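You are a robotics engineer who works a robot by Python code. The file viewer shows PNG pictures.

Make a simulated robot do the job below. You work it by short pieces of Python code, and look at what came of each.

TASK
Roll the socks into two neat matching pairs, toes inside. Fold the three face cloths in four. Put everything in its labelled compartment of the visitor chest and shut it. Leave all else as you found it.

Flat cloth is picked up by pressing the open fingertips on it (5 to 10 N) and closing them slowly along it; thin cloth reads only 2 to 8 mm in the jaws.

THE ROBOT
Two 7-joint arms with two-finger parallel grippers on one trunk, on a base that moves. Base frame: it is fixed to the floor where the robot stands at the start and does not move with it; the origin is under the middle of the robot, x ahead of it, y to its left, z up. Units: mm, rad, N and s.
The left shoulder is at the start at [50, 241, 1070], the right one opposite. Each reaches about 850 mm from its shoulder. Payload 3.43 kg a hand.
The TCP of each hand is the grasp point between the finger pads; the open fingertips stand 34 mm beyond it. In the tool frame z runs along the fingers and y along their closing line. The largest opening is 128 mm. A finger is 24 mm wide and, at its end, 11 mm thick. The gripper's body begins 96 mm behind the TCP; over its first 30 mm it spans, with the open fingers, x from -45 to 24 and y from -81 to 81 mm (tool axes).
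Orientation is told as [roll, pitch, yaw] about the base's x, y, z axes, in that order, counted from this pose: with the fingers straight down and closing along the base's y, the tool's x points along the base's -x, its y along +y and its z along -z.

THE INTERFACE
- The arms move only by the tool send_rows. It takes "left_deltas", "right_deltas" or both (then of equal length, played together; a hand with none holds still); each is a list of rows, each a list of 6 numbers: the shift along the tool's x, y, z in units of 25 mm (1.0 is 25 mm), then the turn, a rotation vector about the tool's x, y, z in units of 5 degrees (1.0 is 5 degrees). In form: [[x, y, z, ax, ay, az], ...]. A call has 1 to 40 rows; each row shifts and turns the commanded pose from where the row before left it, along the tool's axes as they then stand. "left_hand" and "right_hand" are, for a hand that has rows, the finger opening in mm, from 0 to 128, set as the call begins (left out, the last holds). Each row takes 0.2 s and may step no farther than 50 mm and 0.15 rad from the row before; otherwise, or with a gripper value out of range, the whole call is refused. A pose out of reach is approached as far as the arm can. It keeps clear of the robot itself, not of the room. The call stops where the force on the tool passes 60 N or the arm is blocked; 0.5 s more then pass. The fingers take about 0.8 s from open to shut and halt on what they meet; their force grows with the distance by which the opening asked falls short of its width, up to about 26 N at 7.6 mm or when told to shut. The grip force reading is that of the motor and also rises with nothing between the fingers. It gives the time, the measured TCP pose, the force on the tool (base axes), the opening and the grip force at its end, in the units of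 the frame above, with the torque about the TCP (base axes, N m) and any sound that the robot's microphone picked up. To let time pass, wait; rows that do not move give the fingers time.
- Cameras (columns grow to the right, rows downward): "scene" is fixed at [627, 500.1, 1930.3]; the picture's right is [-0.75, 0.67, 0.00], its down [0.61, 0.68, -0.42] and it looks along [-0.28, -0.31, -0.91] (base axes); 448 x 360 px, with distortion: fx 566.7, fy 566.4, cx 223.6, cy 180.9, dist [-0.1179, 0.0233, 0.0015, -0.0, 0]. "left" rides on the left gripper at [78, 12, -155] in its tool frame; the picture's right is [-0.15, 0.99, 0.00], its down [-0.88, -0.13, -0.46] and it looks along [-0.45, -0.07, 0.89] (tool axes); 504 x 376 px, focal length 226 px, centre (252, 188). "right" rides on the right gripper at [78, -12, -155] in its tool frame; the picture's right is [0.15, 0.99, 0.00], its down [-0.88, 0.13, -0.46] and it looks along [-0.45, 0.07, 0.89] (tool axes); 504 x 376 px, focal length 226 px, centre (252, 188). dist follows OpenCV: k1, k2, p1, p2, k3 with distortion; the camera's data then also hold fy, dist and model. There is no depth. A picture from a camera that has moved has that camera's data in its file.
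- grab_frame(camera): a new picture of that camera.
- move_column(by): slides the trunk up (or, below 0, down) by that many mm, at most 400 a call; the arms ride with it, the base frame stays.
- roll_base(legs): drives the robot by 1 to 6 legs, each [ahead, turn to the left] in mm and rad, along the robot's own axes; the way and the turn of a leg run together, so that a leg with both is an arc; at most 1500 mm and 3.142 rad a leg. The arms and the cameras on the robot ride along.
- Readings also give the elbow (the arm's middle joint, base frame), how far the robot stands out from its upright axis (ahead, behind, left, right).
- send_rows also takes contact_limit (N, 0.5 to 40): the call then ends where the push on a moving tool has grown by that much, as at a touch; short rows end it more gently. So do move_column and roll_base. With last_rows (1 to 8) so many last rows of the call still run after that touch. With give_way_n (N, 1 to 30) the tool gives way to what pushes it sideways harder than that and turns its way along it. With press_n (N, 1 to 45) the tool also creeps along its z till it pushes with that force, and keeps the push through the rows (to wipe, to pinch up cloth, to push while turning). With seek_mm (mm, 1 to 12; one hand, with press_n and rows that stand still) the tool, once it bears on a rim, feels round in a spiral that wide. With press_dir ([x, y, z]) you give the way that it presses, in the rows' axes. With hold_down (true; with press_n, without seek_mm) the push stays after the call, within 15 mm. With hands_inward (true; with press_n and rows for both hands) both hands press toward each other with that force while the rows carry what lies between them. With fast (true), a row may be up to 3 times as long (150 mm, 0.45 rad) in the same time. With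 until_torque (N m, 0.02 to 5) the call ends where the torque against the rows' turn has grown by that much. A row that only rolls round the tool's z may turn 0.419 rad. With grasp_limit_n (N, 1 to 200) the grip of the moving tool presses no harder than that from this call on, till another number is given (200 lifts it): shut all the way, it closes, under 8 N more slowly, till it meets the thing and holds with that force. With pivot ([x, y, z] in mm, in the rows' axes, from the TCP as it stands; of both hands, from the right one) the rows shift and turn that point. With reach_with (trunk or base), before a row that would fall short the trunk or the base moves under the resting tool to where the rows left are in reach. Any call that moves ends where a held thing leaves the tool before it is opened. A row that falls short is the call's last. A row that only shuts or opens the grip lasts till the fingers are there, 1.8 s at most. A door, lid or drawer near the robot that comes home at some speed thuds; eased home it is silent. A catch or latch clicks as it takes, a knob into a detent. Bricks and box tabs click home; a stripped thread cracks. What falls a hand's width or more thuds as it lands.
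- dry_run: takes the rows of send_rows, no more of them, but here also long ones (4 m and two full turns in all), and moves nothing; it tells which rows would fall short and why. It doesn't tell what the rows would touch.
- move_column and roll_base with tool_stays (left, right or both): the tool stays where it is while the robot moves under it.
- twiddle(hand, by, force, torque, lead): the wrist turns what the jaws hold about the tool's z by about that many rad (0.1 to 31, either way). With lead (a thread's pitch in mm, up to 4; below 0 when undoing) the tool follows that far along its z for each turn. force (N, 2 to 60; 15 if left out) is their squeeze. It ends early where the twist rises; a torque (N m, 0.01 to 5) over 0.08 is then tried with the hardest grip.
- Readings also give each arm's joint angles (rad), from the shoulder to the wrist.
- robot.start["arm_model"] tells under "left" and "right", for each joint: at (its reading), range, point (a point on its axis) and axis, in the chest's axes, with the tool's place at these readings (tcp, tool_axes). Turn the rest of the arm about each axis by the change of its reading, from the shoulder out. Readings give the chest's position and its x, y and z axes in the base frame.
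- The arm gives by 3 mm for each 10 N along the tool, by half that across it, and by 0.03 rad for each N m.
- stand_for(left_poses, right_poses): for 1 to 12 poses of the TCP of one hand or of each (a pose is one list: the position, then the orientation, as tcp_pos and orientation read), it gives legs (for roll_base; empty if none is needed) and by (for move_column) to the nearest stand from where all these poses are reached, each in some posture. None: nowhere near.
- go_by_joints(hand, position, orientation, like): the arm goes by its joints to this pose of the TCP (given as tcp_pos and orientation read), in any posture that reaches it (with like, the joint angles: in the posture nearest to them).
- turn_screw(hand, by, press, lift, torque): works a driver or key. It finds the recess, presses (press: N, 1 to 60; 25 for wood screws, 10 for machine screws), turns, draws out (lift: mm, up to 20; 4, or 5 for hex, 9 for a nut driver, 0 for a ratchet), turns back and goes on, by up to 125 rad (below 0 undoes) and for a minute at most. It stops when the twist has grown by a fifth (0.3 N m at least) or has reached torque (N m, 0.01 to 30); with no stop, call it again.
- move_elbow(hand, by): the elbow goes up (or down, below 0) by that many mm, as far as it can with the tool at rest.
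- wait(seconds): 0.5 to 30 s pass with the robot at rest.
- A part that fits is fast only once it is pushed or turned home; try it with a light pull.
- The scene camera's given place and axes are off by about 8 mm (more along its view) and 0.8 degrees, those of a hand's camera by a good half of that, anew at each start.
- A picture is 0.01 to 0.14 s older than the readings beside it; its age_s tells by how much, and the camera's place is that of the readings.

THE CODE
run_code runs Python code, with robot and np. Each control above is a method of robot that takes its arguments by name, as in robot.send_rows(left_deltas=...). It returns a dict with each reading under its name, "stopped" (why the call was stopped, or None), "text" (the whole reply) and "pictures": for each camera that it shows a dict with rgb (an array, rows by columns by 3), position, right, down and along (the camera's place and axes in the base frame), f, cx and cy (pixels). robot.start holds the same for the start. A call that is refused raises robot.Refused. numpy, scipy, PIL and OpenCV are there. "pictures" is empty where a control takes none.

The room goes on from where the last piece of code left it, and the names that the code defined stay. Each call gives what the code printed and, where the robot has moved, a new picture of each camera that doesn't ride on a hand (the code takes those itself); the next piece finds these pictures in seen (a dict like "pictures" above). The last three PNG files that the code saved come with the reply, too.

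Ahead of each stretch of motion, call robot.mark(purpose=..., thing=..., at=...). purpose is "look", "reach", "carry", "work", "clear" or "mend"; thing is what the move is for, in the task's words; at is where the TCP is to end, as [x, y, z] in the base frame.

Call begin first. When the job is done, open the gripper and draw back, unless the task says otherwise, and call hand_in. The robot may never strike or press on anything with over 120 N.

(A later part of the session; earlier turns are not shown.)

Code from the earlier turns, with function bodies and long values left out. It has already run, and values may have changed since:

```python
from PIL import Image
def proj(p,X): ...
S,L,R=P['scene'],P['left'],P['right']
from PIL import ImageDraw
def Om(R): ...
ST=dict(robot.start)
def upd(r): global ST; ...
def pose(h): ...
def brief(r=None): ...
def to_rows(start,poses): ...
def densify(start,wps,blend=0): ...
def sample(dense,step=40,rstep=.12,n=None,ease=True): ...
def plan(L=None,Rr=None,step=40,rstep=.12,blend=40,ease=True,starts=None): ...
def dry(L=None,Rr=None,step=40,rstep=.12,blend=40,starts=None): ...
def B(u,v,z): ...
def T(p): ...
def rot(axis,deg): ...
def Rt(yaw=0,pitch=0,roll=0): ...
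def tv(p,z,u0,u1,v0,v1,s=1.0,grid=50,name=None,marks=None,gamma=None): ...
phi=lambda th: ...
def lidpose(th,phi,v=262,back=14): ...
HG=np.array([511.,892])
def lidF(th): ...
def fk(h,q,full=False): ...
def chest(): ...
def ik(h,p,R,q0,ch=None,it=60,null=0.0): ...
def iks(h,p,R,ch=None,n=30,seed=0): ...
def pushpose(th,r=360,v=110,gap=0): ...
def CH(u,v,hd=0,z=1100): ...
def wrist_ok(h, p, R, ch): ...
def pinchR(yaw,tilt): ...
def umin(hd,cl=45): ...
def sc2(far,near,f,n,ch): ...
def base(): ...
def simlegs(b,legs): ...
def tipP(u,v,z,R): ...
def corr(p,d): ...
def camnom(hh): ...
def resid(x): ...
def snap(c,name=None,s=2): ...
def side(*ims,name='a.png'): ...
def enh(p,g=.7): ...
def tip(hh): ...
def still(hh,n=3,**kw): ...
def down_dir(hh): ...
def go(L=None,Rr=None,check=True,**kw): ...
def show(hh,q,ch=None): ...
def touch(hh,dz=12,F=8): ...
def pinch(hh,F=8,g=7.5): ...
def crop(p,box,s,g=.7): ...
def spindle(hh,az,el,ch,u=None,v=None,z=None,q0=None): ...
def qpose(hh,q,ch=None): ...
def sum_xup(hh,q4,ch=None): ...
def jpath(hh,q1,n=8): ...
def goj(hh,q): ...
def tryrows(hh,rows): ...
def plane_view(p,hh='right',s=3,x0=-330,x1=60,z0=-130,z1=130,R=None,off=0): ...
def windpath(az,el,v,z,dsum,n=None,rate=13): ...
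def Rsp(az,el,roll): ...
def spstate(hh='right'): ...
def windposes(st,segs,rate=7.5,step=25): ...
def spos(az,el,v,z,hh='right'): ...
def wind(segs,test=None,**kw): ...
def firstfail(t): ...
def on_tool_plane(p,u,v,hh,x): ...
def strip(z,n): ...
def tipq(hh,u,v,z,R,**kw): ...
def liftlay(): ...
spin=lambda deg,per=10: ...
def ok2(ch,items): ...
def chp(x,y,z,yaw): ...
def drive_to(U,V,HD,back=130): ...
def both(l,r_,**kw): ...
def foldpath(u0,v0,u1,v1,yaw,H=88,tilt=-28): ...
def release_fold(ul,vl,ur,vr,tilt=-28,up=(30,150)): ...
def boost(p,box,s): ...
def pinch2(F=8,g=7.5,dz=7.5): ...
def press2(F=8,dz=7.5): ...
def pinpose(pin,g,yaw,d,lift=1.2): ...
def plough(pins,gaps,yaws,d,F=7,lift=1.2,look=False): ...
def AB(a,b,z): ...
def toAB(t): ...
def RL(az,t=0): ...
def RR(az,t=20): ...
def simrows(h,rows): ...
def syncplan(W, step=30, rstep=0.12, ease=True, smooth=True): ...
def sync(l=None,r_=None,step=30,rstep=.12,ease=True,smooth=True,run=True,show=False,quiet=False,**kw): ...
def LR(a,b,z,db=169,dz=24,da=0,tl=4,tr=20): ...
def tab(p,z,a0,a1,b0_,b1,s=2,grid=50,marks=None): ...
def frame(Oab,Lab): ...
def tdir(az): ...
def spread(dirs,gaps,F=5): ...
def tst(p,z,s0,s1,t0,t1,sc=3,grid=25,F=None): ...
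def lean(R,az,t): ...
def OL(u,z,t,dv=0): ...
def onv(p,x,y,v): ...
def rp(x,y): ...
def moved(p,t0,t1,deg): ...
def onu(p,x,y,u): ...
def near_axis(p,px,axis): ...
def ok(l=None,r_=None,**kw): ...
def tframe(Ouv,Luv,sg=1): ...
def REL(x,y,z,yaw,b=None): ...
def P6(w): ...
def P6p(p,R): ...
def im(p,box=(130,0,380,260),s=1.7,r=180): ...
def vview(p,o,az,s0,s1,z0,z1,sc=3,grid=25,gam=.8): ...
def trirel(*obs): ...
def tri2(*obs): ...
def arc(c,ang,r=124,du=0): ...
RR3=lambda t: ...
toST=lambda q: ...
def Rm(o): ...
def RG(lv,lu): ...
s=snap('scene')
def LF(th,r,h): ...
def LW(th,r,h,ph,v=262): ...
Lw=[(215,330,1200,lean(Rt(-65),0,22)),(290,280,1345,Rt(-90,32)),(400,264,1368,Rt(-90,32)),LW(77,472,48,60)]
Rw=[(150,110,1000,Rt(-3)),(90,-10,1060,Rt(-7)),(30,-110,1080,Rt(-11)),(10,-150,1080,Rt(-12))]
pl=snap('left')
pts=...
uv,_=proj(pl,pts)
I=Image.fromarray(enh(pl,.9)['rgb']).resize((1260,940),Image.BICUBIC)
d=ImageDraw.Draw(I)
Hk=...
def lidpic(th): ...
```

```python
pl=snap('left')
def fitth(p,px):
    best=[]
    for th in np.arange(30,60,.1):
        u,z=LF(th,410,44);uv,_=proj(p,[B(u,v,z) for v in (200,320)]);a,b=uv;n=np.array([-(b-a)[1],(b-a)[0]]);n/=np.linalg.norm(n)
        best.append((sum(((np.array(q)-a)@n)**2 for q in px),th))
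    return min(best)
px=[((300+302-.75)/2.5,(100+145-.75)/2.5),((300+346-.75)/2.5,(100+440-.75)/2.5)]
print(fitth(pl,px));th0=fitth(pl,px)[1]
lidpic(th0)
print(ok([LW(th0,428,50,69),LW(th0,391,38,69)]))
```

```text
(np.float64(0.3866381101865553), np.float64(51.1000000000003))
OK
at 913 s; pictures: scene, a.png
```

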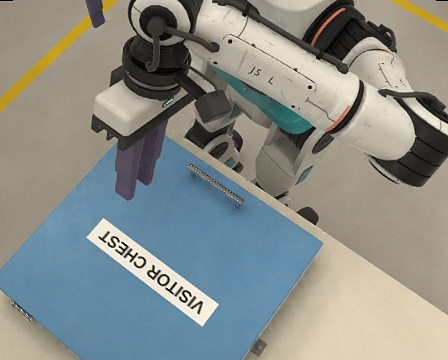

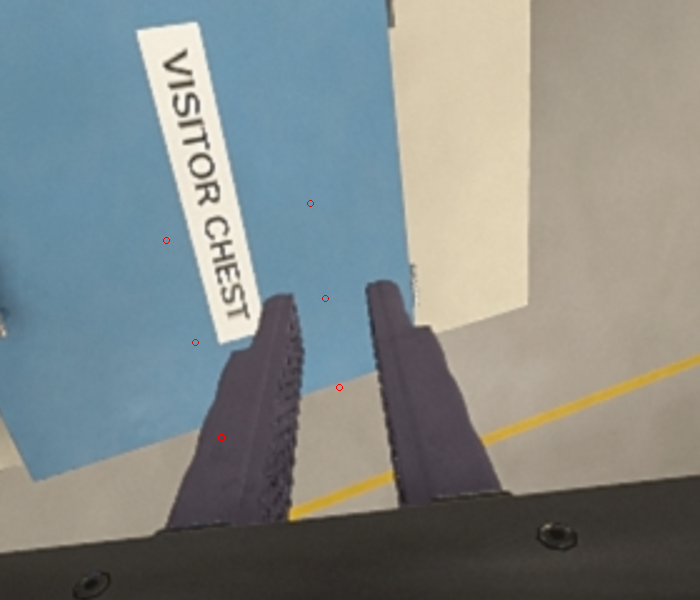

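```python
r=upd(robot.wait(seconds=0.5));brief(r)
pl=snap('left');pr=snap('right');s=snap('scene')
side(Image.fromarray(enh(pl,.9)['rgb']).resize((756,564),Image.BICUBIC),Image.fromarray(enh(pr,.9)['rgb']).resize((756,564),Image.BICUBIC))
side(tv(s,936,40,200,140,380,3,10,marks=[(101.3,190),(101.3,320)]),tv(S,936,40,200,140,380,3,10,marks=[(101.3,190),(101.3,320)]),name='b.png')
```

```text
t 913.8 stopped None
  left [504.5, 201.8, 1296.4] [0.367, -0.003, -1.37] F [1.6, 0.7, 1.7] gap 24.3 g 0.1
  right [331.3, -254.0, 1115.0] [-0.009, -0.005, -0.003] F [-0.4, 2.0, 0.7] gap 118.5 g 0.0
   stops so far: 1
at 914 s; pictures: scene, a.png, b.png
```

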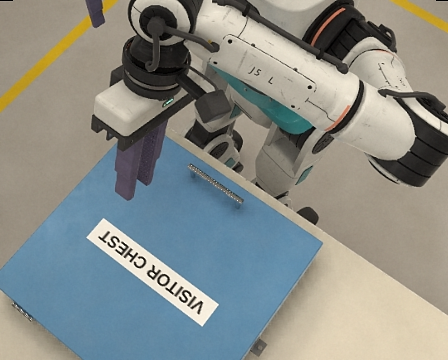

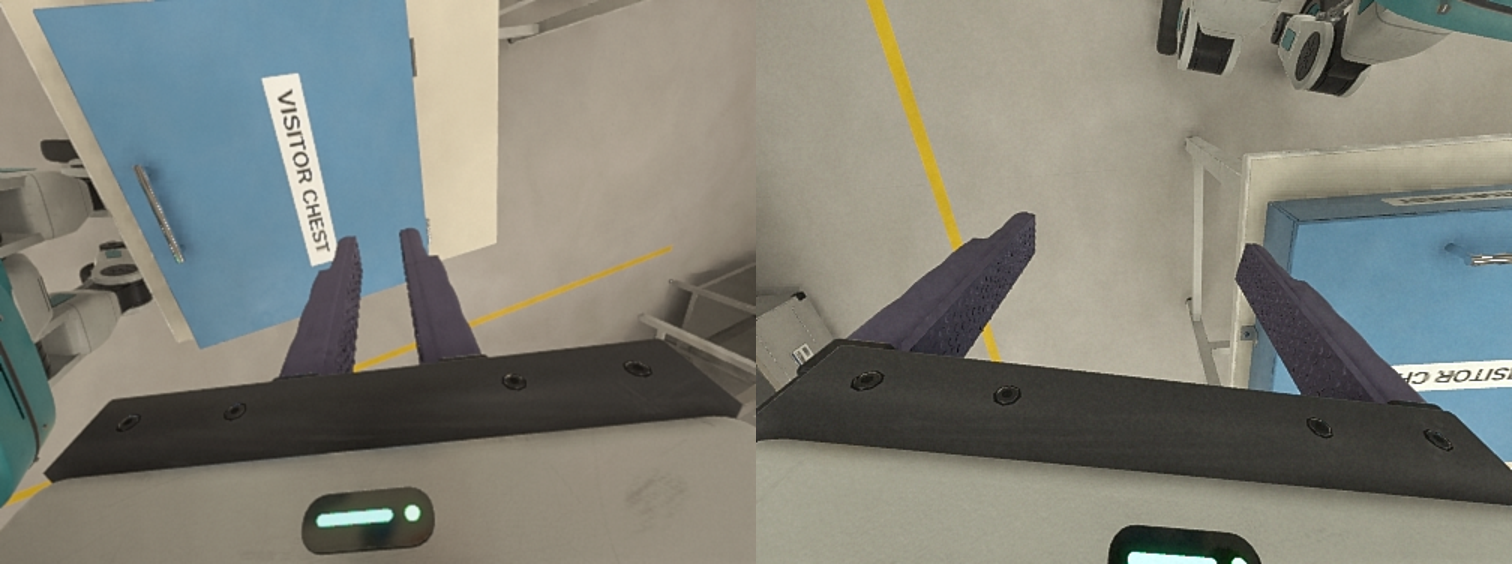

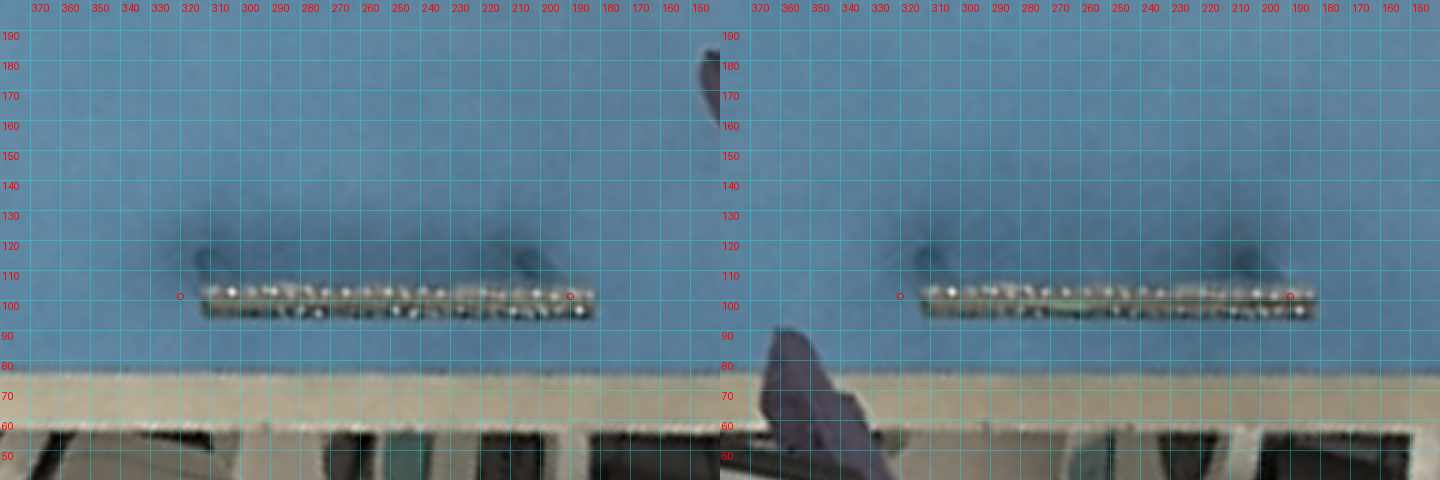

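```python
print([k for k in ST if 'sound' in k.lower() or 'heard' in k.lower()],[ST[k] for k in ST if 'sound' in k.lower()])
Lw=[(190,360,1210,lean(Rt(-55),0,12)),(95,500,1130,Rt(-15))]
print(ok(Lw))
robot.mark(purpose='clear',thing='visitor chest',at=list(tipP(*Lw[-1])[0]))
r=sync(Lw,step=35,rstep=.13,left_hand=120);brief(r)
pl=snap('left');pr=snap('right')
side(Image.fromarray(enh(pl,.9)['rgb']).resize((756,564),Image.BICUBIC),crop(pr,(310,90,504,270),3.1,.9))
```

```text
[] []
left hand would fall short: row 11, 12, 13, 14 (row 11: joint 1, 6 at its end (1 is at the shoulder); short by 7.0 mm and 0.017 ra
Traceback (most recent call last):
  File "code283", line 5, in <module>
    r=sync(Lw,step=35,rstep=.13,left_hand=120);brief(r)
  File "code121", line 26, in sync
    if 'every row is in reach' not in t: raise RuntimeError(t)
                                         ^^^^^^^^^^^^^^^^^^^^^
RuntimeError: left hand would fall short: row 10, 11, 12 (row 10: joint 1, 6 at its end (1 is at the shoulder); short by 26.0 mm and 0.105 rad; another posture of the arm reaches the last pose; with reach_with the robot looks for a place from which the rows are in reach)
at 914 s; pictures: scene
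```

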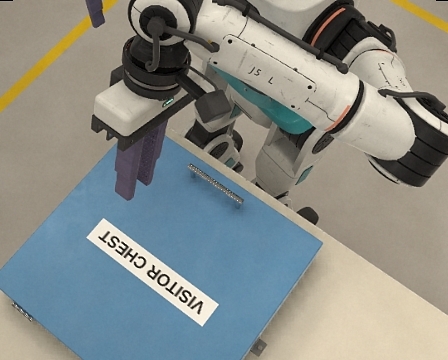

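```python
for Lw in ([(225,400,1205,lean(Rt(-55),0,18)),(150,570,1120,lean(Rt(-15),20,12))],[(240,420,1200,lean(Rt(-60),0,20)),(190,600,1120,lean(Rt(-25),20,18))]):
    t=ok(Lw,step=35,rstep=.13);print(t)
    if t=='OK':break
robot.mark(purpose='clear',thing='visitor chest',at=list(tipP(*Lw[-1])[0]))
r=sync(Lw,step=35,rstep=.13,left_hand=120);brief(r)
pl=snap('left');pr=snap('right')
side(Image.fromarray(enh(pl,.9)['rgb']).resize((756,564),Image.BICUBIC),crop(pr,(310,90,504,270),3.1,.9))
```

```text
left hand would fall short: row 10, 11, 12, 13 (row 10: joint 1, 6 at its end (1 is at the shoulder); short by 22.0 mm and 0.07 ra
left hand would fall short: row 10, 11, 12, 13 (row 10: joint 1, 6 at its end (1 is at the shoulder); short by 12.0 mm and 0.035 r
Traceback (most recent call last):
  File "code284", line 5, in <module>
    r=sync(Lw,step=35,rstep=.13,left_hand=120);brief(r)
  File "code121", line 26, in sync
    if 'every row is in reach' not in t: raise RuntimeError(t)
                                         ^^^^^^^^^^^^^^^^^^^^^
RuntimeError: left hand would fall short: row 10, 11, 12, 13 (row 10: joint 1, 6 at its end (1 is at the shoulder); short by 12.0 mm and 0.035 rad; another posture of the arm reaches the last pose; with reach_with the robot looks for a place from which the rows are in reach)
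at 914 s; pictures: scene
```

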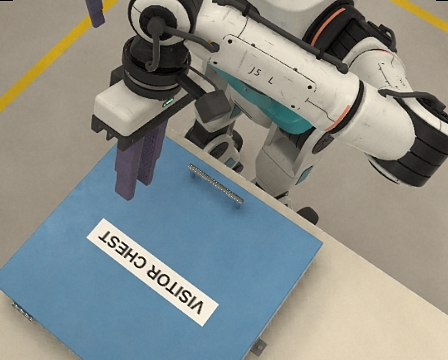

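```python
print(ST['left_joint angles'],T(ST['left_elbow']))
C=[[(170,560,1230,lean(Rt(-50),25,38))],[(180,540,1240,lean(Rt(-60),20,40))],[(200,560,1250,lean(Rt(-60),20,48))],[(190,480,1250,lean(Rt(-75),10,40))],[(200,330,1250,Rt(-90,30))]]
good=[w for w in C if ok(w,step=35,rstep=.13)=='OK'];print([w[0][:3] for w in good])
Lw=good[0]
robot.mark(purpose='clear',thing='visitor chest',at=list(tipP(*Lw[-1])[0]))
r=sync(Lw,step=35,rstep=.13,left_hand=120);brief(r)
pl=snap('left');pr=snap('right')
side(Image.fromarray(enh(pl,.9)['rgb']).resize((756,564),Image.BICUBIC),crop(pr,(310,90,504,270),3.1,.9))
```

```text
[2.391, 0.688, -1.644, 1.599, 1.89, -1.836, -0.445] [  85.17  514.38 1386.  ]
[(200, 330, 1250)]
t 915.3 stopped None ('left', array([ 199.7,  329.8, 1250.2]), [1.9, 0.3, 1.8], 120.0)
t 915.3 stopped None
  left [404.6, 249.9, 1279.6] [0.525, 0.0, -1.372] F [1.9, 0.3, 1.8] gap 120.0 g 0.1
  right [331.3, -254.2, 1115.0] [-0.009, -0.005, -0.003] F [0.5, 1.8, 0.2] gap 118.5 g 0.1
   left joints allow a turn about the tool's z of: [2.793, -3.316] | stops so far: 1
at 915 s; pictures: scene, a.png
```

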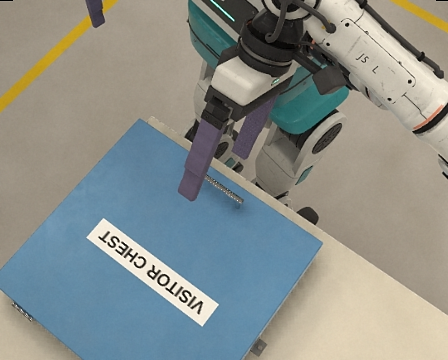

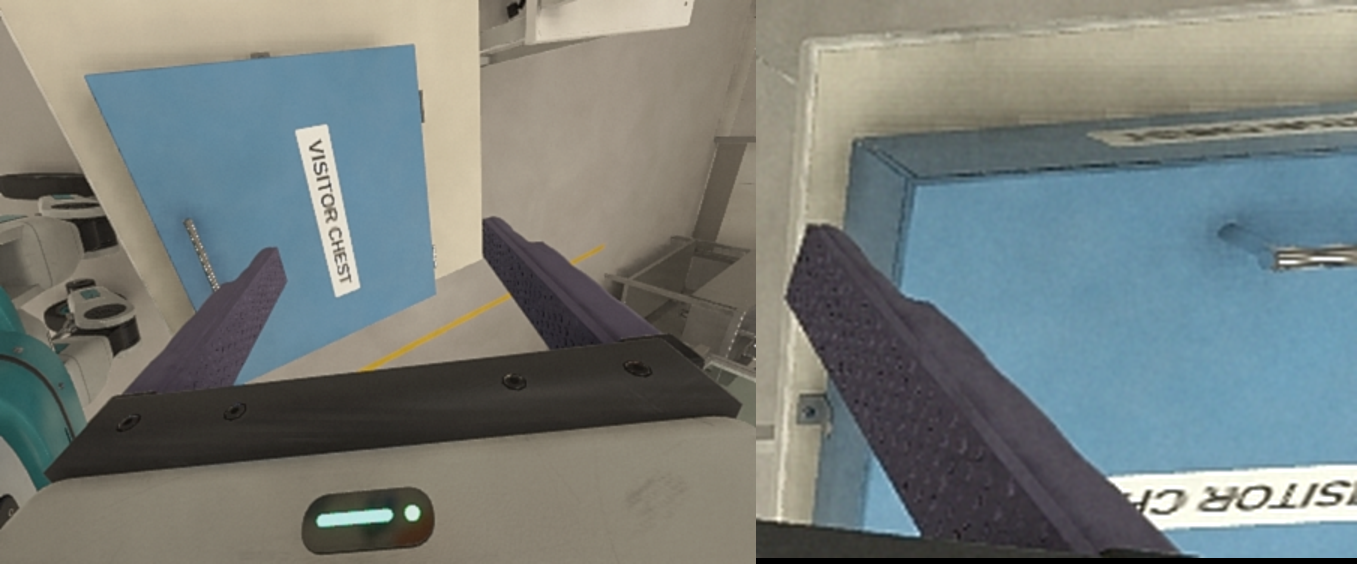

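Request:
hand_in()

```text
Handed in.
```

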